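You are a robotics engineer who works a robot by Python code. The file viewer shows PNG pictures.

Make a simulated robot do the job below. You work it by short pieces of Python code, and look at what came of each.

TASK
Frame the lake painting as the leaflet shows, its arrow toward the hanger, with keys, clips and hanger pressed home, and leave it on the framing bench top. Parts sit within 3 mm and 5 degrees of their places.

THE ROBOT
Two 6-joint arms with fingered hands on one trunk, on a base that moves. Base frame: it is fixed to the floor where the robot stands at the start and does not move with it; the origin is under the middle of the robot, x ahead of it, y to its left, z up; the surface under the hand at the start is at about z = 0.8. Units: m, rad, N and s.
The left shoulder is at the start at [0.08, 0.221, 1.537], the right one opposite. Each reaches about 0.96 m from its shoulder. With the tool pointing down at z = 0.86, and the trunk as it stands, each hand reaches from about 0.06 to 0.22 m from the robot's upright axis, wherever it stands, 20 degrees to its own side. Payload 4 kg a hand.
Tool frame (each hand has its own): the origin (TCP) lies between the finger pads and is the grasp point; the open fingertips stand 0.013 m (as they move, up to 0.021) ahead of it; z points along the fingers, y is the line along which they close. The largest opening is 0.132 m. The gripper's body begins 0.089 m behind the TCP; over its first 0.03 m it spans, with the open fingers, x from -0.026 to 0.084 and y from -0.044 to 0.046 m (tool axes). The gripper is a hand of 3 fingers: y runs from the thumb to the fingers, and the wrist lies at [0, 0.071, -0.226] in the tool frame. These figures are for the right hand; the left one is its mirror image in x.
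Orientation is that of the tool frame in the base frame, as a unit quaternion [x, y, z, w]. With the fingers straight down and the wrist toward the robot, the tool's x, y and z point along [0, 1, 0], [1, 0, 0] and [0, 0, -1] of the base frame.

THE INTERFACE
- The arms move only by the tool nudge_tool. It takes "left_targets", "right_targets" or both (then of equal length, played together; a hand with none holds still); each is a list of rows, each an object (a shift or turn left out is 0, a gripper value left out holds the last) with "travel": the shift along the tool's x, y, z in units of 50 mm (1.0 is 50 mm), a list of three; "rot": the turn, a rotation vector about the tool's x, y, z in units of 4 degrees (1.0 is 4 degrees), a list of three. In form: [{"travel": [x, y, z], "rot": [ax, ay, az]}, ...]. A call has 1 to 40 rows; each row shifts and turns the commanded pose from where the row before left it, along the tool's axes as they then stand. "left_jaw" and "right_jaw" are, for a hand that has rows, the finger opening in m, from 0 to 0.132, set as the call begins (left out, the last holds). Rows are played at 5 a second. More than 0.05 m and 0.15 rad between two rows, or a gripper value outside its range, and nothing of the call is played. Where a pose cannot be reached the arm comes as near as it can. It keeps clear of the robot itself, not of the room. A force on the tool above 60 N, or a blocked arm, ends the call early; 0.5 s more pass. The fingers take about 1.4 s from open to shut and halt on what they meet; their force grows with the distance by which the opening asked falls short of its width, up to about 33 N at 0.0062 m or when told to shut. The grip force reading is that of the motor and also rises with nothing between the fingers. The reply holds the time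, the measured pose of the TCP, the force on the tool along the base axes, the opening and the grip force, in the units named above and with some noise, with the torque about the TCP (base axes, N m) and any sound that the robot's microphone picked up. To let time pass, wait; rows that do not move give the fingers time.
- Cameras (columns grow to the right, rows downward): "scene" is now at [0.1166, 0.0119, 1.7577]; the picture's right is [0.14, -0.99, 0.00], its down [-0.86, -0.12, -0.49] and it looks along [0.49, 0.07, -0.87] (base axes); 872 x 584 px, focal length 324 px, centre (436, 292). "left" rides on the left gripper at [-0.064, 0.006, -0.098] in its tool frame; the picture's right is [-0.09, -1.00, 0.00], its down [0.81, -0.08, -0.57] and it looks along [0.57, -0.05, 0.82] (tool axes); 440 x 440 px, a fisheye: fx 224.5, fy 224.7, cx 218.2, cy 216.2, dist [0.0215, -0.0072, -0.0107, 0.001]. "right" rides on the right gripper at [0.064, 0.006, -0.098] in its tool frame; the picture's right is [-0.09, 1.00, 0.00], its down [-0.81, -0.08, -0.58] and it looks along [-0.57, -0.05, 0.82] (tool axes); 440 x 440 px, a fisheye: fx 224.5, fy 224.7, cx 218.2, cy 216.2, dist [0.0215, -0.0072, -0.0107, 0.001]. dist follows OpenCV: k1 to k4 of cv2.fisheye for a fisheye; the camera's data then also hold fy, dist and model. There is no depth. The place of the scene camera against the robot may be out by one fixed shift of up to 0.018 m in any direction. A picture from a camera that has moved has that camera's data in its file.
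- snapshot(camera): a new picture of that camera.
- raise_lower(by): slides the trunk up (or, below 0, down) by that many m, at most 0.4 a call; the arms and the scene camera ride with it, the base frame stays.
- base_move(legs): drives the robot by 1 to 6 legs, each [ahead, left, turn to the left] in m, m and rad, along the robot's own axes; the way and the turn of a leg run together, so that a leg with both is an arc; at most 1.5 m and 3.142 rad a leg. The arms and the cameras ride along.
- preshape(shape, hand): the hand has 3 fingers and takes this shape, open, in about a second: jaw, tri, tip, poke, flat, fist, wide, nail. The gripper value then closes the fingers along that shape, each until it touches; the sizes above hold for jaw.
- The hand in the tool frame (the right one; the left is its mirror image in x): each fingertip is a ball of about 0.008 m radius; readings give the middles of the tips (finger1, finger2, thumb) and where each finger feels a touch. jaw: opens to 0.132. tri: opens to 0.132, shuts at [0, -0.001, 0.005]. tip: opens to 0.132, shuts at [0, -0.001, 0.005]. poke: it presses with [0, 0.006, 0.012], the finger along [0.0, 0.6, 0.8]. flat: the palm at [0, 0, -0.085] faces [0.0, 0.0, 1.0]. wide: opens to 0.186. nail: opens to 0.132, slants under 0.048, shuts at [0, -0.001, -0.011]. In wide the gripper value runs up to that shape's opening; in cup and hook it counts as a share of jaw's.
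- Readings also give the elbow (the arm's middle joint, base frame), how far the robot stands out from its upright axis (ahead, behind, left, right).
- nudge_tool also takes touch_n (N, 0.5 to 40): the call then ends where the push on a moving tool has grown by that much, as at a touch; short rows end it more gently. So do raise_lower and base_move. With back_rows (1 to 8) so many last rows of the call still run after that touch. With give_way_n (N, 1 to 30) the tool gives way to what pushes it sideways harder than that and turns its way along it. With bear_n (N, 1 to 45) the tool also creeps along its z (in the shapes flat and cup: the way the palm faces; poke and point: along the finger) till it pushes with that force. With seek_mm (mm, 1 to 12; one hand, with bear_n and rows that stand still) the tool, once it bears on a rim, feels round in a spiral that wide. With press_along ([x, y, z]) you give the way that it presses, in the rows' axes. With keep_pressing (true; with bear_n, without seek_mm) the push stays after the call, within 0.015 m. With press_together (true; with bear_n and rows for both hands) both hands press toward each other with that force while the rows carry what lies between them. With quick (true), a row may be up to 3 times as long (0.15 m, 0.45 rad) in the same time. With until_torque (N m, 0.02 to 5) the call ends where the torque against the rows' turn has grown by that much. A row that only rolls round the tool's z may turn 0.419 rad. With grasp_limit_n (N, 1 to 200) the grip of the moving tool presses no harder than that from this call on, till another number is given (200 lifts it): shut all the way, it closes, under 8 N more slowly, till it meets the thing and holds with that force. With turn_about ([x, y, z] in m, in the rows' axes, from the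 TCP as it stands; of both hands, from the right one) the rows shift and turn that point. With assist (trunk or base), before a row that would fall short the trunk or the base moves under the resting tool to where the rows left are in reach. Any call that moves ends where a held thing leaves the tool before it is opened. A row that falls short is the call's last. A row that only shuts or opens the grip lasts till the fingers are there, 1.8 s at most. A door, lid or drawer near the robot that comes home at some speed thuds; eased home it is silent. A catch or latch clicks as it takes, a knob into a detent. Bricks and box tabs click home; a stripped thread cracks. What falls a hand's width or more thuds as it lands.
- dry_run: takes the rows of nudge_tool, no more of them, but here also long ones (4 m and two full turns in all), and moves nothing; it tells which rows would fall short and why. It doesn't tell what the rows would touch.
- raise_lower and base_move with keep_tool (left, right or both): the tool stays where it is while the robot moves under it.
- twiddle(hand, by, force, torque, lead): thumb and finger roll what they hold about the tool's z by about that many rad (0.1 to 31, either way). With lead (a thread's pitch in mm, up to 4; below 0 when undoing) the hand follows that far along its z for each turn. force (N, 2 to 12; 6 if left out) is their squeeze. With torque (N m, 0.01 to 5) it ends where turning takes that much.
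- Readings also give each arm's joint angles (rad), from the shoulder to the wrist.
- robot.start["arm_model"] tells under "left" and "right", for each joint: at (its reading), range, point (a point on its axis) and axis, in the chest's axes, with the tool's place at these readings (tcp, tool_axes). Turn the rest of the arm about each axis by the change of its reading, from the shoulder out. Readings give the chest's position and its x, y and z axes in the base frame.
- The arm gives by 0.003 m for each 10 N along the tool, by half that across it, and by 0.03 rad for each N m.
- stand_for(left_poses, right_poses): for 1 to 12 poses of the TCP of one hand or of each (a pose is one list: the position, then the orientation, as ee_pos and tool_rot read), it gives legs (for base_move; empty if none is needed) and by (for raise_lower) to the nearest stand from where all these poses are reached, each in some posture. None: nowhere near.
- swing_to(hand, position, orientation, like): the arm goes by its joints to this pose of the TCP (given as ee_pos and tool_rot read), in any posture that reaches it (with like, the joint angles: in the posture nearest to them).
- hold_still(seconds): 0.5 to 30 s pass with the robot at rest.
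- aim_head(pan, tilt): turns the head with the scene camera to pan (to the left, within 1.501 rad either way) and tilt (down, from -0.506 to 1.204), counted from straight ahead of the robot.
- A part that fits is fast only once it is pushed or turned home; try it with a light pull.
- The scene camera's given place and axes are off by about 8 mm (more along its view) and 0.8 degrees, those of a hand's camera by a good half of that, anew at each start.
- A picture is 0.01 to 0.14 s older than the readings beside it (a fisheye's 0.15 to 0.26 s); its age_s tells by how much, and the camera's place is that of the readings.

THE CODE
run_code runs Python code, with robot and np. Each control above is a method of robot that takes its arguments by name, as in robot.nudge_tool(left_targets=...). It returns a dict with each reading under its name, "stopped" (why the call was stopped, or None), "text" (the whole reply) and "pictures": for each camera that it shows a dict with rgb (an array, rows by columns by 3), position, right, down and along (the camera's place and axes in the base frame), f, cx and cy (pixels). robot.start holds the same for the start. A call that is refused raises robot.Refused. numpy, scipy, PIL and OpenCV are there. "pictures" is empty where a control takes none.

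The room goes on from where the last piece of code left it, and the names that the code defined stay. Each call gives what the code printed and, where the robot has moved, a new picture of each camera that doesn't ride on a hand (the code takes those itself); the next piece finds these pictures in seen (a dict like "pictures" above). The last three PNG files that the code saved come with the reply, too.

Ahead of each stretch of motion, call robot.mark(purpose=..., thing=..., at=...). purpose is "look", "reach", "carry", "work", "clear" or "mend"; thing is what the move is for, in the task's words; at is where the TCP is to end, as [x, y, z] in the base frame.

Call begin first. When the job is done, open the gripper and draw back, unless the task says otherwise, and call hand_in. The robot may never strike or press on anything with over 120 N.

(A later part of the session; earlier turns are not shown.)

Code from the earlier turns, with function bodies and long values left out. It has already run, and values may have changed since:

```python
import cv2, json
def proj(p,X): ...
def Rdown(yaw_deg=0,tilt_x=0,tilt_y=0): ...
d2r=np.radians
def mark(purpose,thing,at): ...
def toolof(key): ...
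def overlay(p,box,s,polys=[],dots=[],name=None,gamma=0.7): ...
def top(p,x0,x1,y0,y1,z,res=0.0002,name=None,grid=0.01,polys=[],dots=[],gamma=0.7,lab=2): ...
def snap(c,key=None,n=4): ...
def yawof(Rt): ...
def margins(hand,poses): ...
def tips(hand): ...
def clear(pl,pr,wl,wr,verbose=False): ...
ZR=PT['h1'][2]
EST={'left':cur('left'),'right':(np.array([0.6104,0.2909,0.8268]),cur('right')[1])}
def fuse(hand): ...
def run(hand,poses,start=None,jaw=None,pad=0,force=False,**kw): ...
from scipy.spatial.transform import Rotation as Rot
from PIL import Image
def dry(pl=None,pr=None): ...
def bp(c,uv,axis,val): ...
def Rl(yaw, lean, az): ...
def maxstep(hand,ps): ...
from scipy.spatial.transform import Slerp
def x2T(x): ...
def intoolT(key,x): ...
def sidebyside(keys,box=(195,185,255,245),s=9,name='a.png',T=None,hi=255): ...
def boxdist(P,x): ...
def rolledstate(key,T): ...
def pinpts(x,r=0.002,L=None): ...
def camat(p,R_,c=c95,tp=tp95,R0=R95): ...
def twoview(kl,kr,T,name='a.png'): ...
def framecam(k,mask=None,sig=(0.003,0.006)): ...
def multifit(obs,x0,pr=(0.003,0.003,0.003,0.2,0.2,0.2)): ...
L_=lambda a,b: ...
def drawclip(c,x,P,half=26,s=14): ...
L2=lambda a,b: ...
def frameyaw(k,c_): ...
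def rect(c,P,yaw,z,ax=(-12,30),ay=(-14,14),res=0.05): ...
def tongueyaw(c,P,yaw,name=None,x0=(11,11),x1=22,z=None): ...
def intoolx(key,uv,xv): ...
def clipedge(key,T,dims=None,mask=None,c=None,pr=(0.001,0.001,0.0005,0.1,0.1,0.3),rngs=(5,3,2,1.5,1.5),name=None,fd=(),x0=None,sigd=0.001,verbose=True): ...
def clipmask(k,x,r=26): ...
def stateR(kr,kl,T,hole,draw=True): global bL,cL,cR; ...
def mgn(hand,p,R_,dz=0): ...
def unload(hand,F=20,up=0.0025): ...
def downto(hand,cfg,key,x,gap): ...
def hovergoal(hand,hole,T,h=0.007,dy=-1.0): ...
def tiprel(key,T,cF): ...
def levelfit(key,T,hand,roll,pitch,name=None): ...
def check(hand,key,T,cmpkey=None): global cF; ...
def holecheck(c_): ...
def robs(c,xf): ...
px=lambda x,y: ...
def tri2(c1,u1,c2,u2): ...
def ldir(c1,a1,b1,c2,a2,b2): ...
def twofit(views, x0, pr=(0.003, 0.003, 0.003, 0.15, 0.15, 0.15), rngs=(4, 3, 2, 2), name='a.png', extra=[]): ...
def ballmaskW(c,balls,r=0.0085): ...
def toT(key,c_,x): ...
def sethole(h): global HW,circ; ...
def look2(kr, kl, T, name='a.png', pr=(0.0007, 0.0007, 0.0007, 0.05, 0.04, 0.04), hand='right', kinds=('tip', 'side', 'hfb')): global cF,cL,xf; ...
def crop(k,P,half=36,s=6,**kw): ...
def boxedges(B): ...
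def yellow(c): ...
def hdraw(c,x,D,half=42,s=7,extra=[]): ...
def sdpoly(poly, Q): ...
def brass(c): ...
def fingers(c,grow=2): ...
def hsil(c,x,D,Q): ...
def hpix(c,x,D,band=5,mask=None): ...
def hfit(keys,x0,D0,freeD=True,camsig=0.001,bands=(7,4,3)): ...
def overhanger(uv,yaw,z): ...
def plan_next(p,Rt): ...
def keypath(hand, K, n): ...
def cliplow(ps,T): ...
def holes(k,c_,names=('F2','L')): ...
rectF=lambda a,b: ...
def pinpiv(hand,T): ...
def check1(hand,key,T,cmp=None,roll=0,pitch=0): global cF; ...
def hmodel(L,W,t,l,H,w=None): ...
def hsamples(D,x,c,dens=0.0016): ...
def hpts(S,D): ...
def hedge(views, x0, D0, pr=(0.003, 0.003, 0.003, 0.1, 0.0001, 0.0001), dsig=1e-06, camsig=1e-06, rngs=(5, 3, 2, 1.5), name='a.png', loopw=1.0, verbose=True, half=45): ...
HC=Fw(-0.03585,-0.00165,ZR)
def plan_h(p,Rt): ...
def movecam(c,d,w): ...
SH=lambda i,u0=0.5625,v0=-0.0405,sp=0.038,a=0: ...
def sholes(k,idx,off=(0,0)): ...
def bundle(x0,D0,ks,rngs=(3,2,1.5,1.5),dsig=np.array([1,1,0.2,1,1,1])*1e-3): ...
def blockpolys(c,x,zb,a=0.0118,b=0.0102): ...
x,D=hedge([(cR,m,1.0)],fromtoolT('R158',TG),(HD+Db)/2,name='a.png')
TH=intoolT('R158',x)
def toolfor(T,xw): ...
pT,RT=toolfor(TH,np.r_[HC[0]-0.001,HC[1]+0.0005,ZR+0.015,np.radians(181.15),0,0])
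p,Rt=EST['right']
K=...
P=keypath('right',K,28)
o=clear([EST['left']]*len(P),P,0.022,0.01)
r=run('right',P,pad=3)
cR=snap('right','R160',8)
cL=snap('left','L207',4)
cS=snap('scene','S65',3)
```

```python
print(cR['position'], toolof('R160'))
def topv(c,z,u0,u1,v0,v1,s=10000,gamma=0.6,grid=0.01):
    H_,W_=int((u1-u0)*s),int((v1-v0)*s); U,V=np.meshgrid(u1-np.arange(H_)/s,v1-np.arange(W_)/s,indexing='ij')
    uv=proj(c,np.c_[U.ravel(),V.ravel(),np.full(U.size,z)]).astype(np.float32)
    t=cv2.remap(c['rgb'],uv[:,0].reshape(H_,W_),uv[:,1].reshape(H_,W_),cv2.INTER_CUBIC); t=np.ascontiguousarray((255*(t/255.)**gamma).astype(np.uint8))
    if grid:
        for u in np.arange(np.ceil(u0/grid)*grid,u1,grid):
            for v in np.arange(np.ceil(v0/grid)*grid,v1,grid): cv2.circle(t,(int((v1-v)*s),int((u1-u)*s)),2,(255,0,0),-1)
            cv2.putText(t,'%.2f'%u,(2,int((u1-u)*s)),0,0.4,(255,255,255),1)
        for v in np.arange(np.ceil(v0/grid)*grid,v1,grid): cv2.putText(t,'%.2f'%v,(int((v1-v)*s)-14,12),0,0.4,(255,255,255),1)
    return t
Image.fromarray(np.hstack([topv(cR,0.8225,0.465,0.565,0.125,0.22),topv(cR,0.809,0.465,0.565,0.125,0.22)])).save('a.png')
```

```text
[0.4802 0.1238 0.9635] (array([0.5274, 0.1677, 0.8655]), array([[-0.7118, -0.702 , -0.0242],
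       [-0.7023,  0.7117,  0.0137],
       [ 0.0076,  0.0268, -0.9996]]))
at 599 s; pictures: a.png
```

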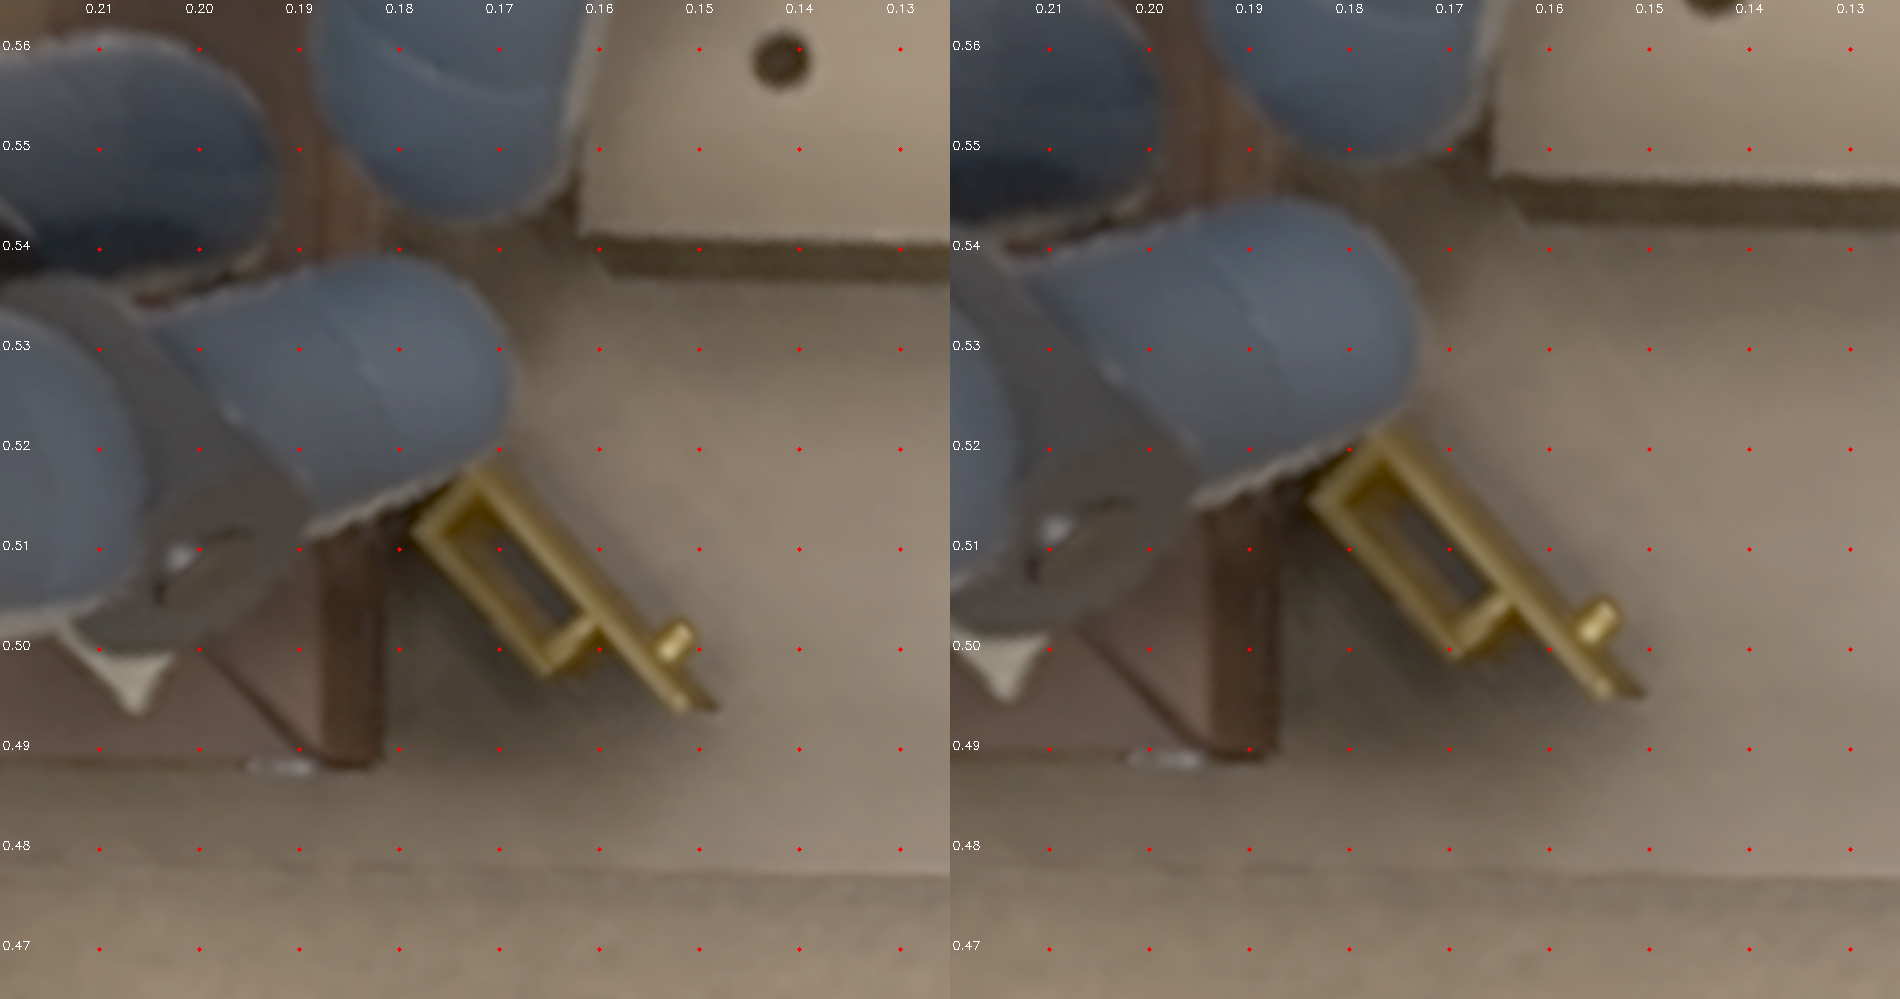

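```python
ZT=0.809
M=np.array([0.5078,0.1684,0.8225]); ydir=43.3
off=fuse('right')[0]-toolof('R160')[0]; print(off)
Rg=Rdown(ydir+90,-2); print(Rg[:,2],Rg[:,1])
fy=0.0165
tgt=M+[0,0,0.008+0.005]-Rg@[0,fy,0.005]+off
p,Rt=EST['right']; print(p,tgt)
mark('mend','hanger',tgt)
P=[(p+(tgt-p)*np.array([a,a,b]),Slerp([0,1],Rot.from_matrix([Rt,Rg]))(a).as_matrix()) for a,b in ((0.25,0.15),(0.55,0.4),(0.8,0.68),(0.95,0.9),(1,1))]
r=run('right',P,jaw=0.017,pad=3)
cR=snap('right','R161',6); print(tips('right'))
tp,Rtt=toolof('R161'); B=[tp+Rtt@t for t in tips('right')]; print(np.round(B,4))
Image.fromarray(overlay(cR,(170,130,290,250),8,gamma=0.6)).save('a.png')
top(cR,0.465,0.565,0.115,0.21,0.8225,res=0.0001,name='b.png',dots=[np.array(B)[:,:2]],gamma=0.6);
```

```text
[-0.0001  0.0011 -0.0003]
[-0.0239  0.0254 -0.9994] [-0.6854  0.7273  0.0349]
[0.5273 0.1688 0.8651] [0.5191 0.1574 0.8396]
t 601.1 stopped None rows 8 margin 0.532
right pos [0.5194 0.1575 0.84  ] yaw 133.81 z [-0.0279  0.0265 -0.9993] F [-0.3 -0.1  0. ] T [ 0.02  0.01 -0.01] w 0.0165 g 0.1 q [-0.71 -0.04  1.33 -0.69 -1.31 -1.44]
   fused [0.5193 0.1573 0.8389] err mm [ 0.1 -0.1 -0.6] deg [0.07 0.19 0.46]
[[ 0.0109  0.0172  0.0049]
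 [-0.0133  0.0166  0.0056]
 [ 0.0005 -0.0169  0.0043]]
[[0.4992 0.162  0.8336]
 [0.5171 0.1783 0.8329]
 [0.5303 0.1445 0.8329]]
at 601 s; pictures: scene, a.png, b.png
```

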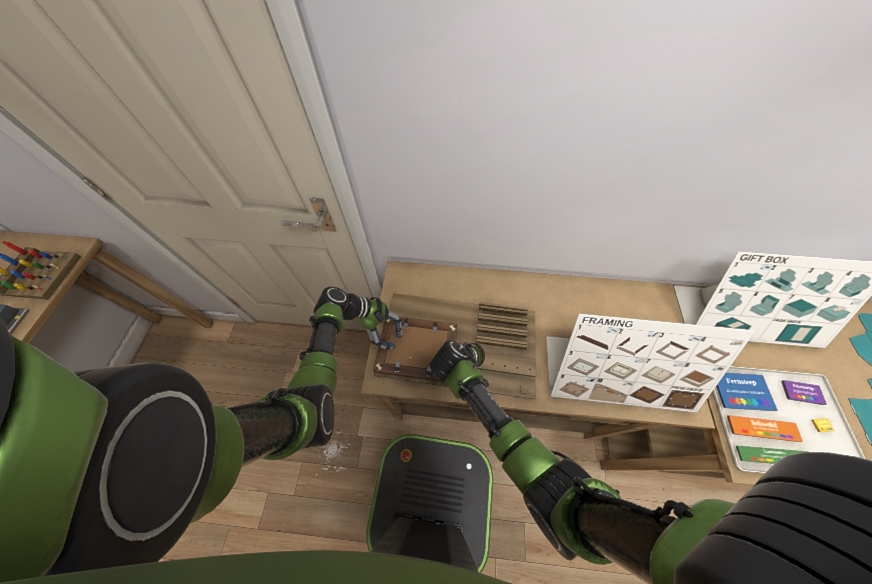

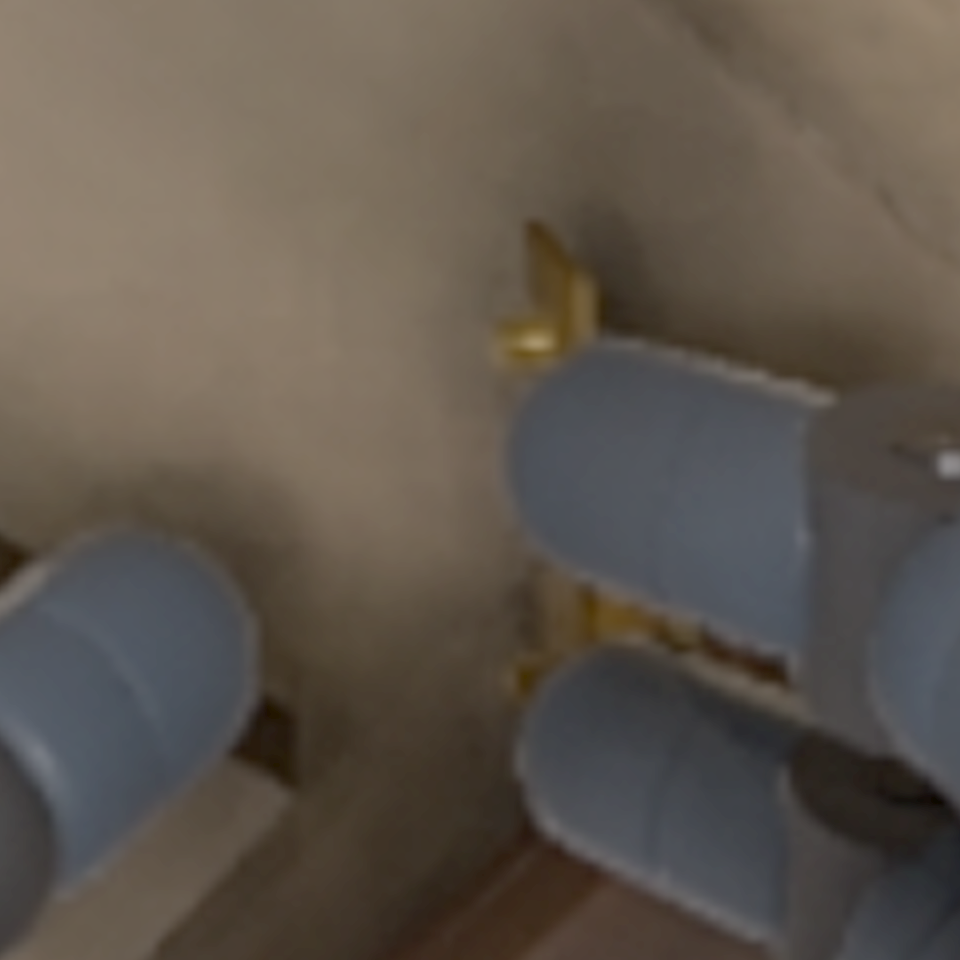

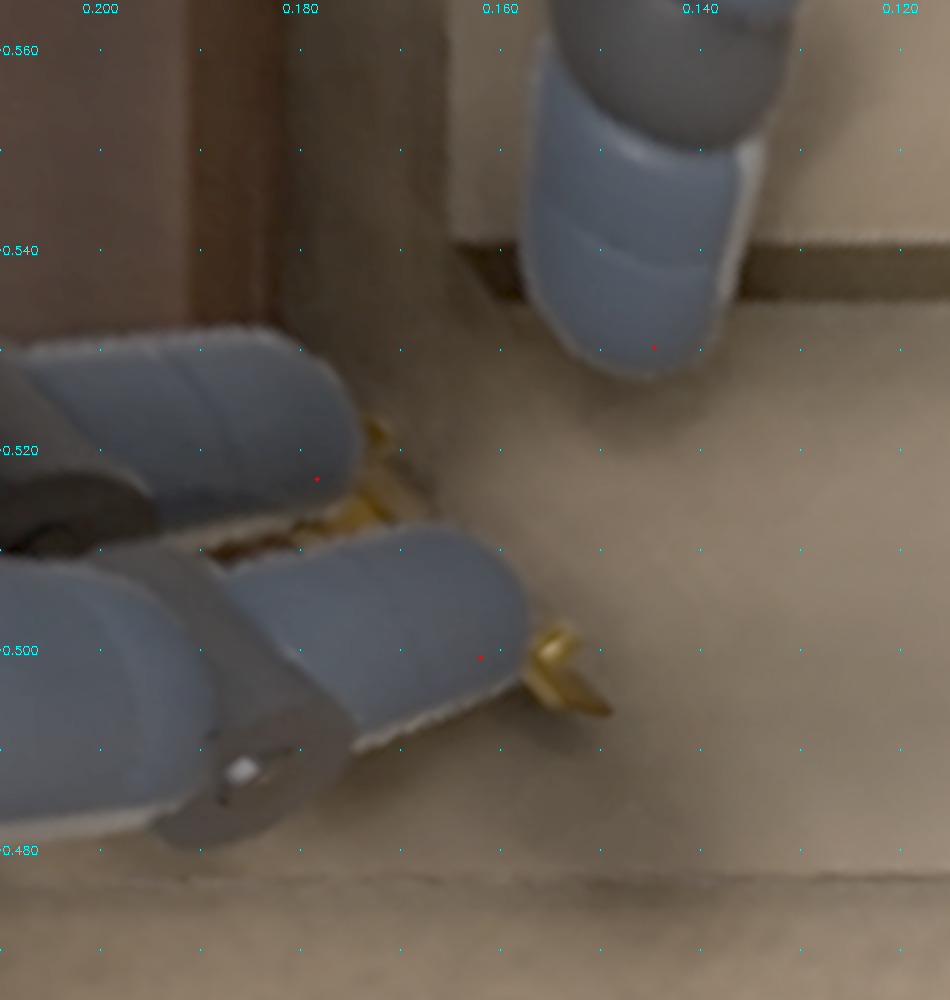

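```python
p,Rt=EST['right']; print(p)
P=[(p+[-0.0003*min(1,i/2),0.0013*min(1,i/2),-0.0009*i],Rt) for i in range(1,9)]
r=run('right',P,touch_n=1.2)
cR=snap('right','R162',4); print(tips('right'))
Image.fromarray(overlay(cR,(170,130,290,250),8,gamma=0.6)).save('a.png')
```

```text
[0.5192 0.1573 0.8394]
t 603.3 stopped stopped in row 8 (right hand): the force on the tool changed by as much as was asked; the commanded pose now lies on the row's line, as far along as the tool got rows 8 margin 0.502
  | stopped in row 8 (right hand): the force on the tool changed by as much as was asked; the commanded pose now lies on the row's line, as far along as the tool got
right pos [0.5202 0.1591 0.8346] yaw 133.81 z [-0.0279  0.0265 -0.9993] F [0.2 0.3 0.2] T [-0.   -0.01  0.  ] w 0.0167 g 0.1 q [-0.72 -0.03  1.3  -0.69 -1.3  -1.42]
   fused [0.5206 0.1589 0.8342] err mm [1.8 0.2 1.9] deg [-0.02 -0.03 -0.  ]
[[ 0.0109  0.0172  0.0049]
 [-0.0133  0.0166  0.0056]
 [ 0.0005 -0.0169  0.0043]]
at 603 s; pictures: scene, a.png
```

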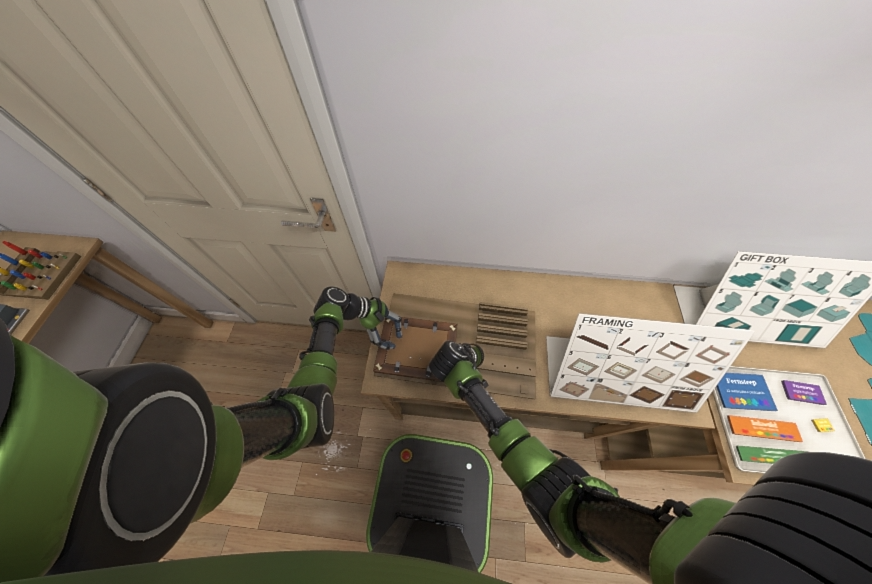

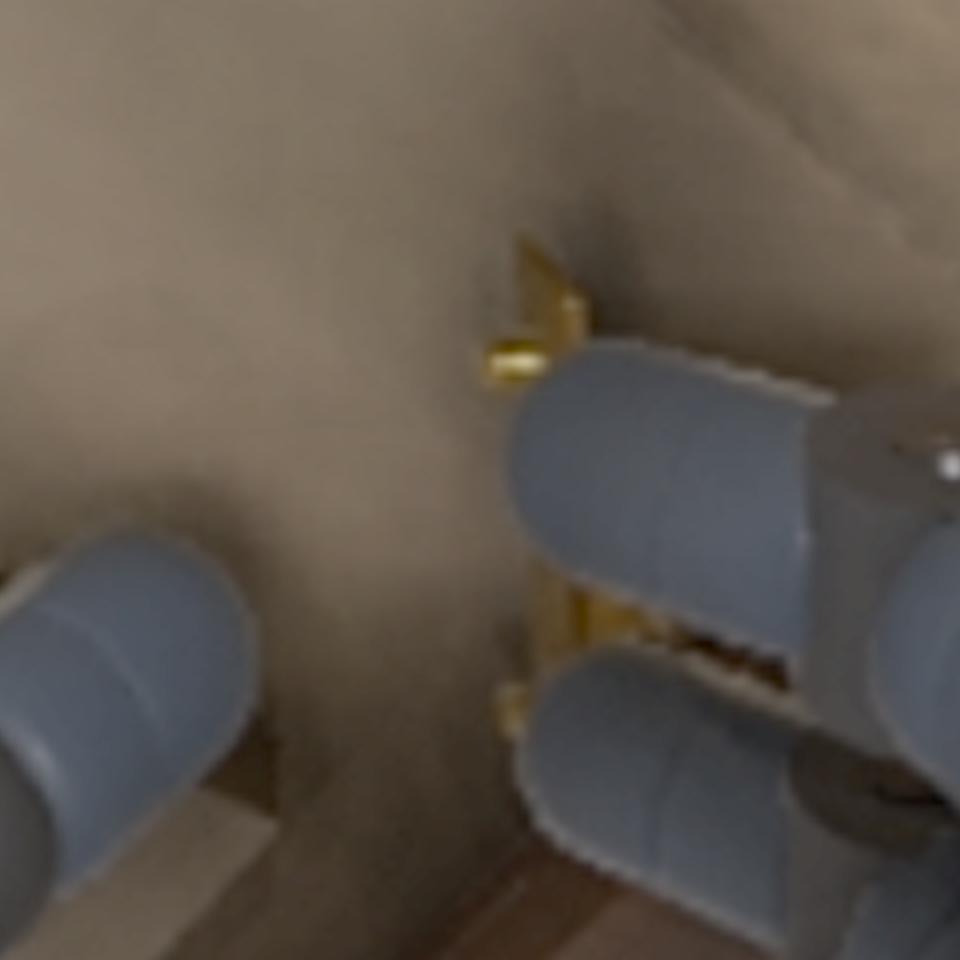

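```python
p,Rt=EST['right']
P=[(p+[-0.0003*i,-0.0001*i,-0.0008*i],Rt) for i in range(1,3)]
r=run('right',P,pad=2)
cR=snap('right','R163',4); print(tips('right'))
Image.fromarray(overlay(cR,(170,130,290,250),8,gamma=0.6)).save('a.png')
```

```text
t 604.2 stopped None rows 4 margin 0.502
  | right_touch: [-, [-0.012, 0.0155, 0.0137], -]
right pos [0.5187 0.1581 0.8333] yaw 133.81 z [-0.026   0.0271 -0.9993] F [ 1.  -0.3  1.6] T [-0.01  0.04 -0.04] w 0.0167 g 0.1 q [-0.71 -0.04  1.3  -0.69 -1.3  -1.42]
   fused [0.5184 0.1582 0.8328] err mm [-1.6 -0.5  0.2] deg [ 0.06 -0.   -0.04]
[[ 0.0109  0.0172  0.0049]
 [-0.0117  0.0162  0.0056]
 [ 0.0005 -0.0169  0.0043]]
at 605 s; pictures: scene, a.png
```

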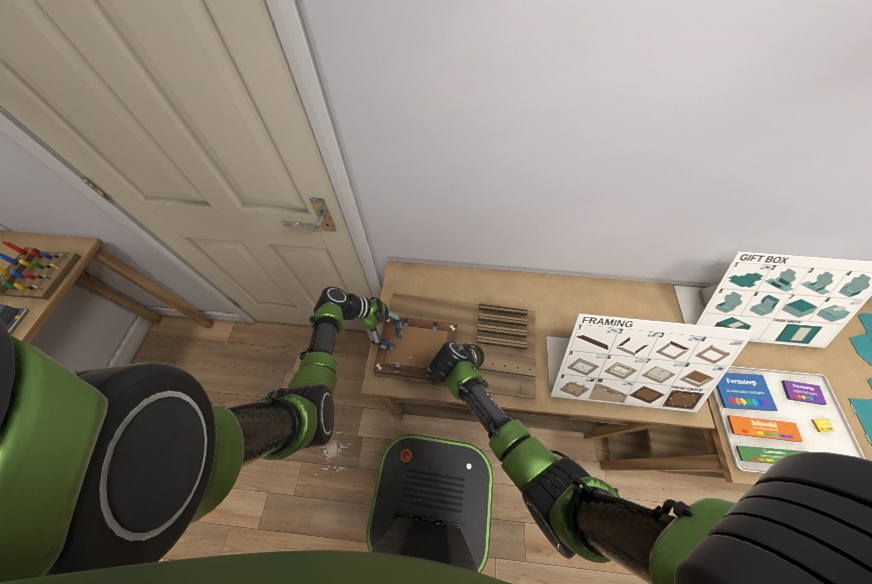

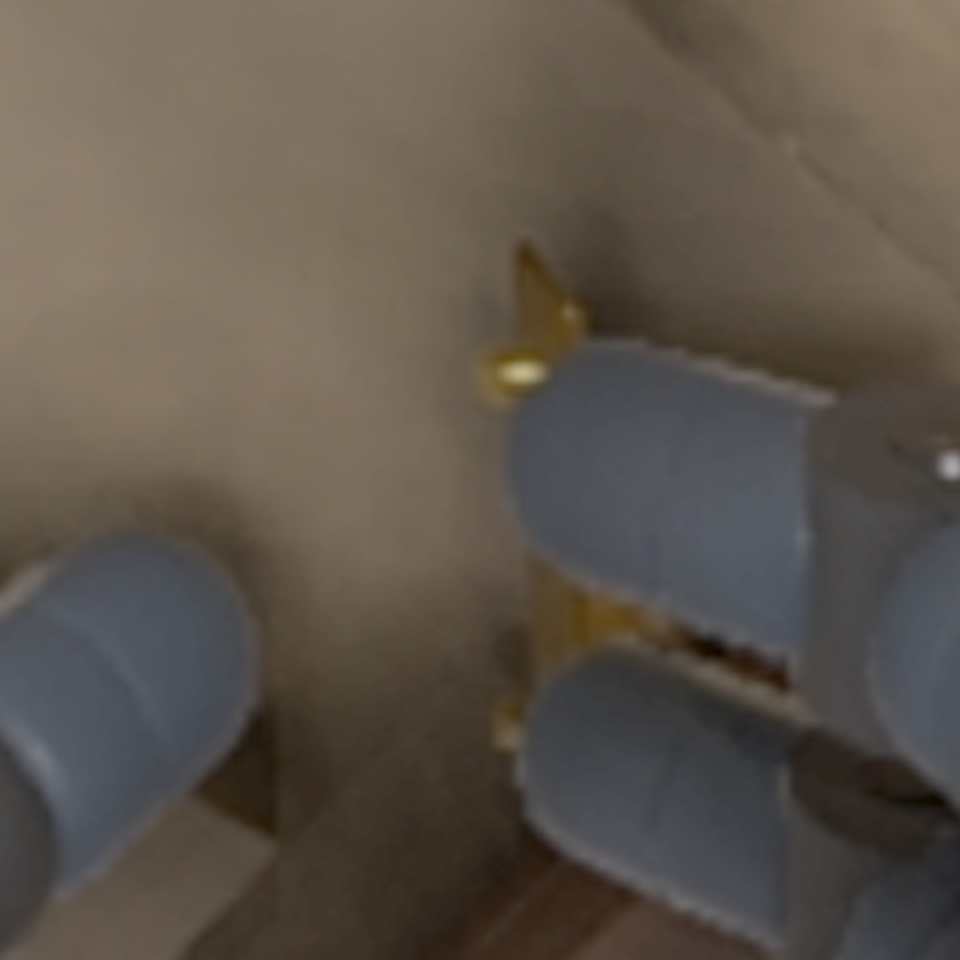

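```python
p,Rt=EST['right']; p=p*0.5+0.5*fuse('right')[0]; print(p)
d=0.021*np.array([np.cos(d2r(232)),np.sin(d2r(232)),0])
mark('mend','hanger',p+d)
P=[(p+d*a+[0,0,-0.0006*min(1,a*6)],Rt) for a in (0.06,0.2,0.38,0.56,0.74,0.9,1.0)]
r=run('right',P,start=(p,Rt),pad=2)
cR=snap('right','R164',4); print(tips('right'))
Image.fromarray(overlay(cR,(170,130,290,250),8,gamma=0.6)).save('a.png')
top(cR,0.45,0.55,0.10,0.21,0.8225,res=0.0001,name='b.png',gamma=0.6);
```

```text
[0.5192 0.1584 0.8327]
t 606.8 stopped None rows 9 margin 0.507
  | right_touch: [-, [-0.0112, 0.0157, 0.0123], -]
right pos [0.5065 0.142  0.8328] yaw 133.81 z [-0.0279  0.0265 -0.9993] F [-0.2  0.6  0.6] T [-0.02  0.02  0.06] w 0.017 g 0.1 q [-0.7  -0.09  1.35 -0.69 -1.29 -1.43]
   fused [0.5066 0.142  0.8321] err mm [ 0.4  0.2 -0. ] deg [-0.05  0.03  0.02]
[[ 0.0109  0.0172  0.0049]
 [-0.0117  0.0162  0.0056]
 [ 0.0005 -0.0169  0.0043]]
at 607 s; pictures: scene, a.png, b.png
```

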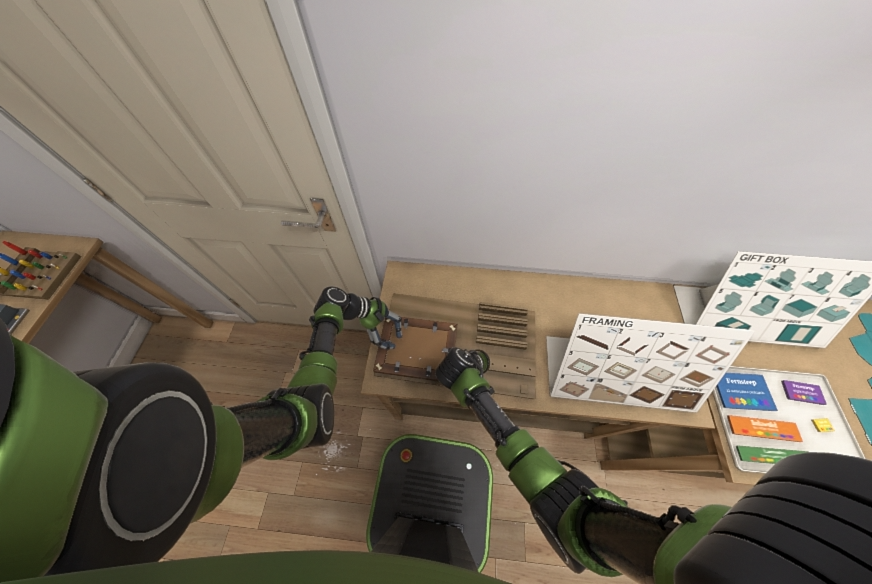

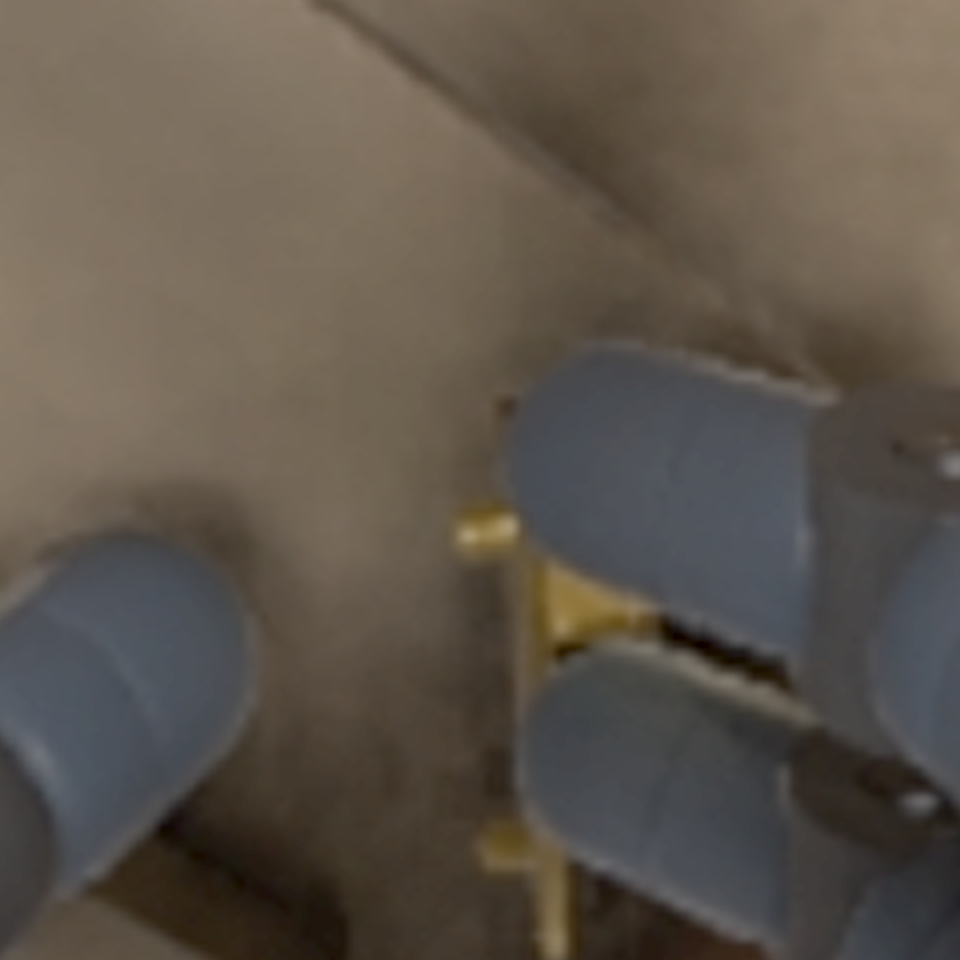

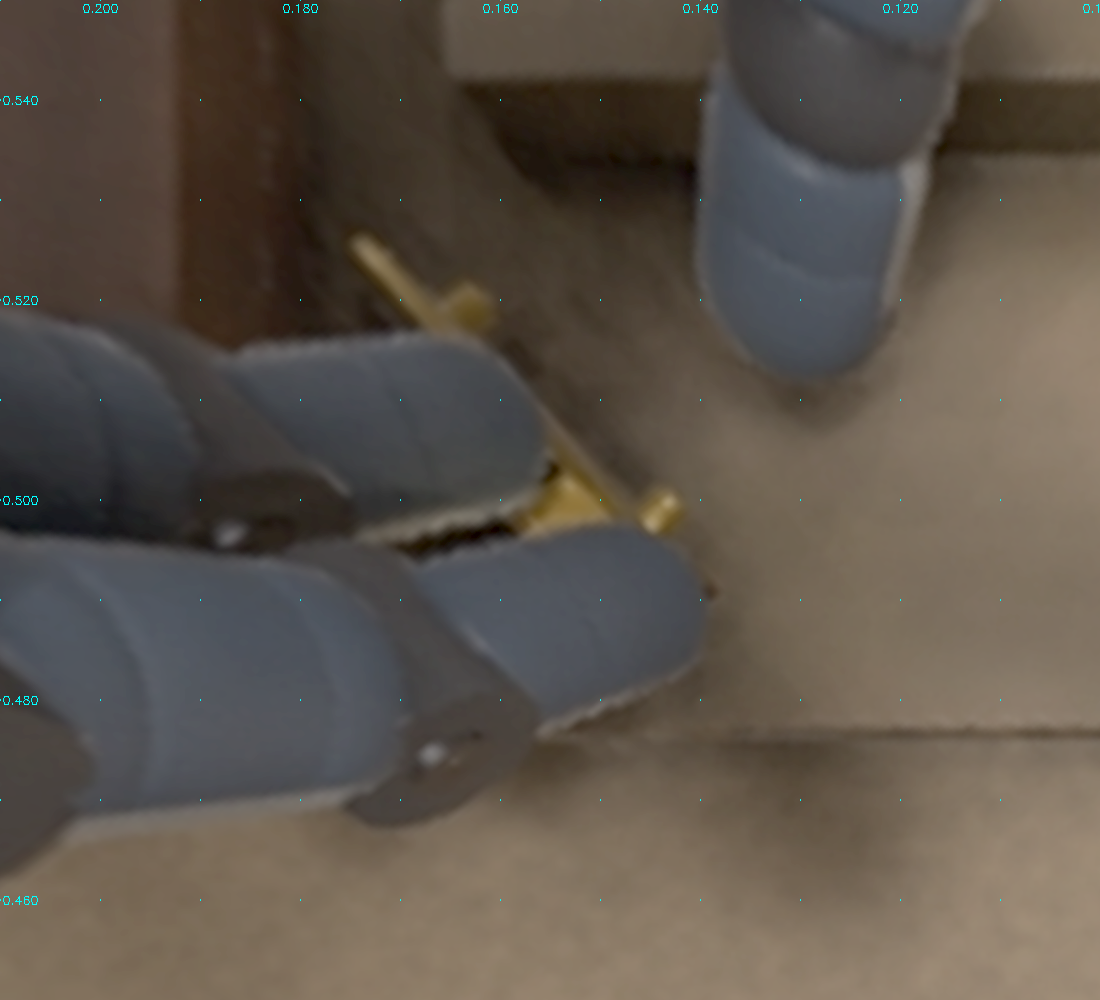

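```python
p,Rt=EST['right']
d=0.010*np.array([np.cos(d2r(226)),np.sin(d2r(226)),0])
mark('mend','hanger',p+d)
P=[(p+d*a+[0,0,-0.0003*min(1,a*4)],Rt) for a in (0.2,0.55,0.85,1.0)]
r=run('right',P,pad=2)
cR=snap('right','R165',4); print(tips('right'))
Image.fromarray(overlay(cR,(170,140,290,260),8,gamma=0.6)).save('a.png')
top(cR,0.45,0.55,0.10,0.21,0.8225,res=0.0001,name='b.png',gamma=0.6);
```

```text
t 608.2 stopped None rows 6 margin 0.561
  | right_touch: [-, [-0.0102, 0.0147, 0.0117], -]
right pos [0.4984 0.1361 0.8312] yaw 133.81 z [-0.026   0.0271 -0.9993] F [ 0.2 -0.3  1.3] T [ 0.03  0.03 -0.02] w 0.0169 g 0.0 q [-0.7  -0.11  1.38 -0.69 -1.29 -1.43]
   fused [0.499  0.1352 0.8314] err mm [-0.4  0.5 -0.4] deg [ 0.04 -0.1  -0.  ]
[[ 0.0109  0.0172  0.0049]
 [-0.0117  0.0162  0.0056]
 [ 0.0005 -0.0169  0.0043]]
at 608 s; pictures: scene, a.png, b.png
```

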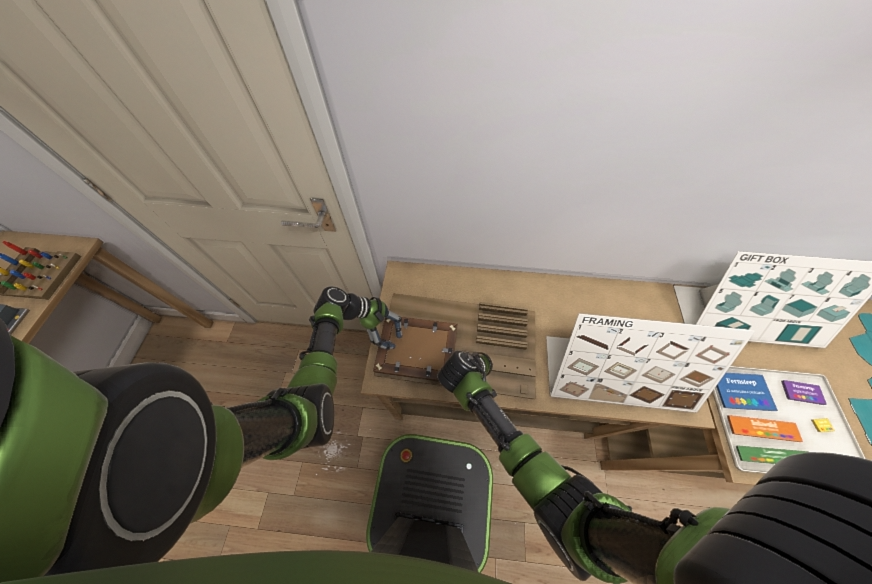

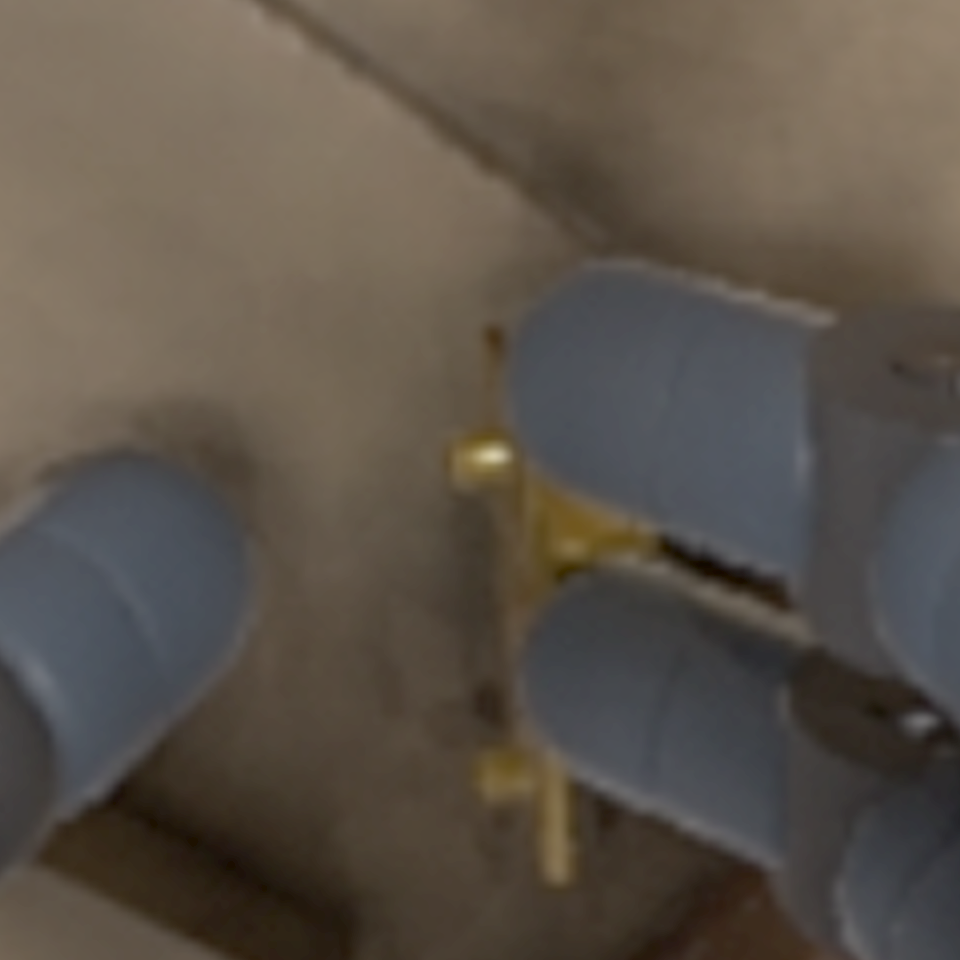

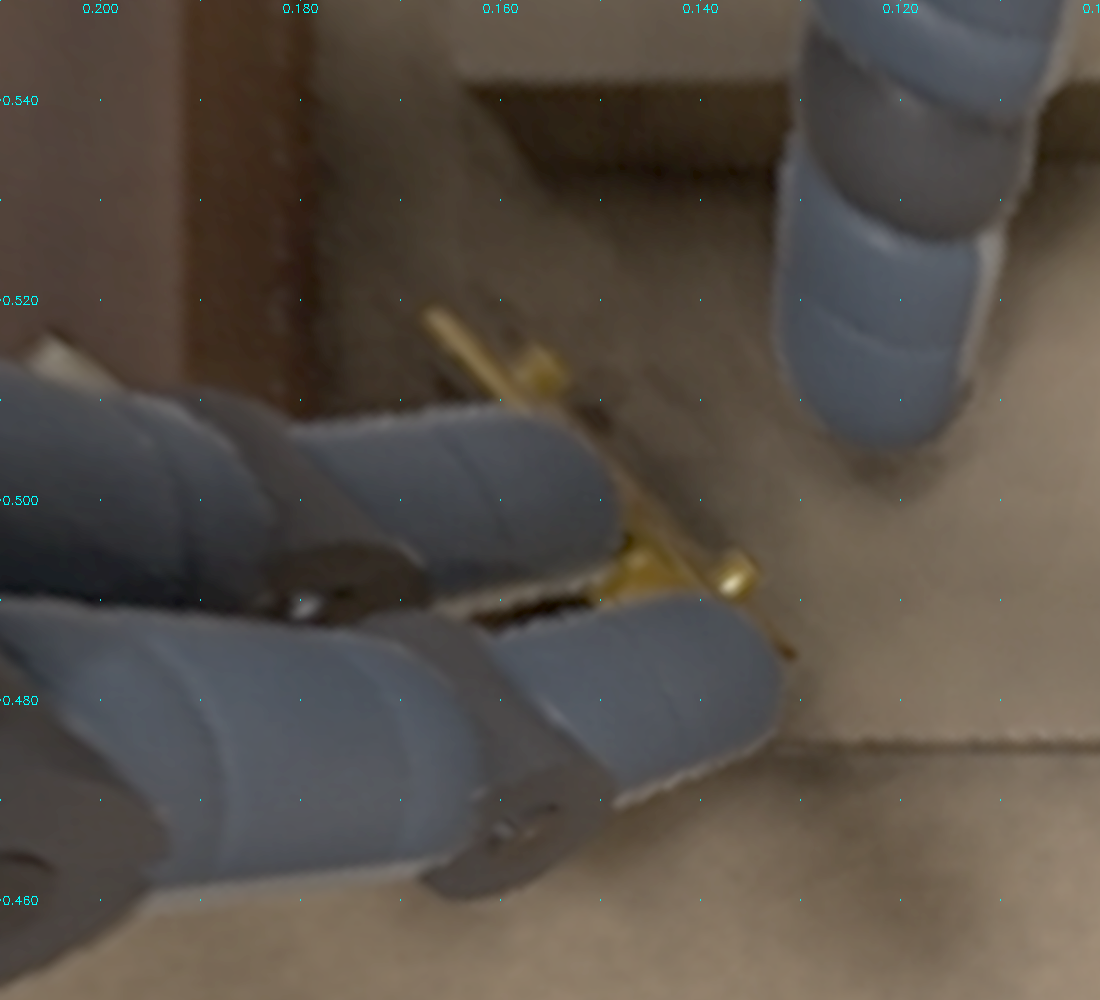

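```python
p,Rt=EST['right']; off=fuse('right')[0]-toolof('R165')[0]; print(off)
Rg=Rdown(131.5,-2)
mid=np.array([0.4997,0.1554,0.8225])
tgt=mid+[0,0,0.0045]-Rg@[0,-0.0003,0.005]+off; print(p,tgt)
sl=Slerp([0,1],Rot.from_matrix([Rt,Rg]))
P=[(np.r_[p[:2]+(tgt-p)[:2]*a,z],sl(a).as_matrix()) for a,z in ((0,p[2]+0.003),(0.1,p[2]+0.006),(0.45,p[2]+0.007),(0.85,p[2]+0.006),(1,p[2]+0.003),(1,tgt[2]))]
mark('mend','hanger',tgt+[0,0,-0.008])
r=run('right',P,pad=3)
cR=snap('right','R166',8); print(tips('right'))
Image.fromarray(overlay(cR,(170,150,270,250),10,gamma=0.6)).save('a.png')
tp,Rtt=toolof('R166'); B=[tp+Rtt@t for t in tips('right')]; print(np.round(B,4))
top(cR,0.46,0.54,0.115,0.20,0.8225,res=0.0001,name='b.png',gamma=0.6,dots=[np.array(B)[:,:2]]);
```

```text
[-0.0005  0.0009 -0.0002]
[0.4993 0.1347 0.8317] [0.4991 0.1564 0.8318]
t 610.1 stopped None rows 9 margin 0.539
right pos [0.4991 0.1574 0.8315] yaw 131.20 z [-0.0185  0.0257 -0.9995] F [ 0.   0.2 -0.6] T [-0.02 -0.01 -0.01] w 0.0168 g 0.1 q [-0.75 -0.07  1.33 -0.69 -1.35 -1.35]
   fused [0.4983 0.1565 0.8312] err mm [-0.8  0.1 -0.7] deg [-0.05 -0.2  -0.32]
[[ 0.0109  0.0172  0.0049]
 [-0.0114  0.0169  0.0049]
 [ 0.0005 -0.0169  0.0043]]
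[[0.4778 0.1615 0.8265]
 [0.4948 0.1759 0.8265]
 [0.5081 0.1426 0.826 ]]
at 610 s; pictures: scene, a.png, b.png
```

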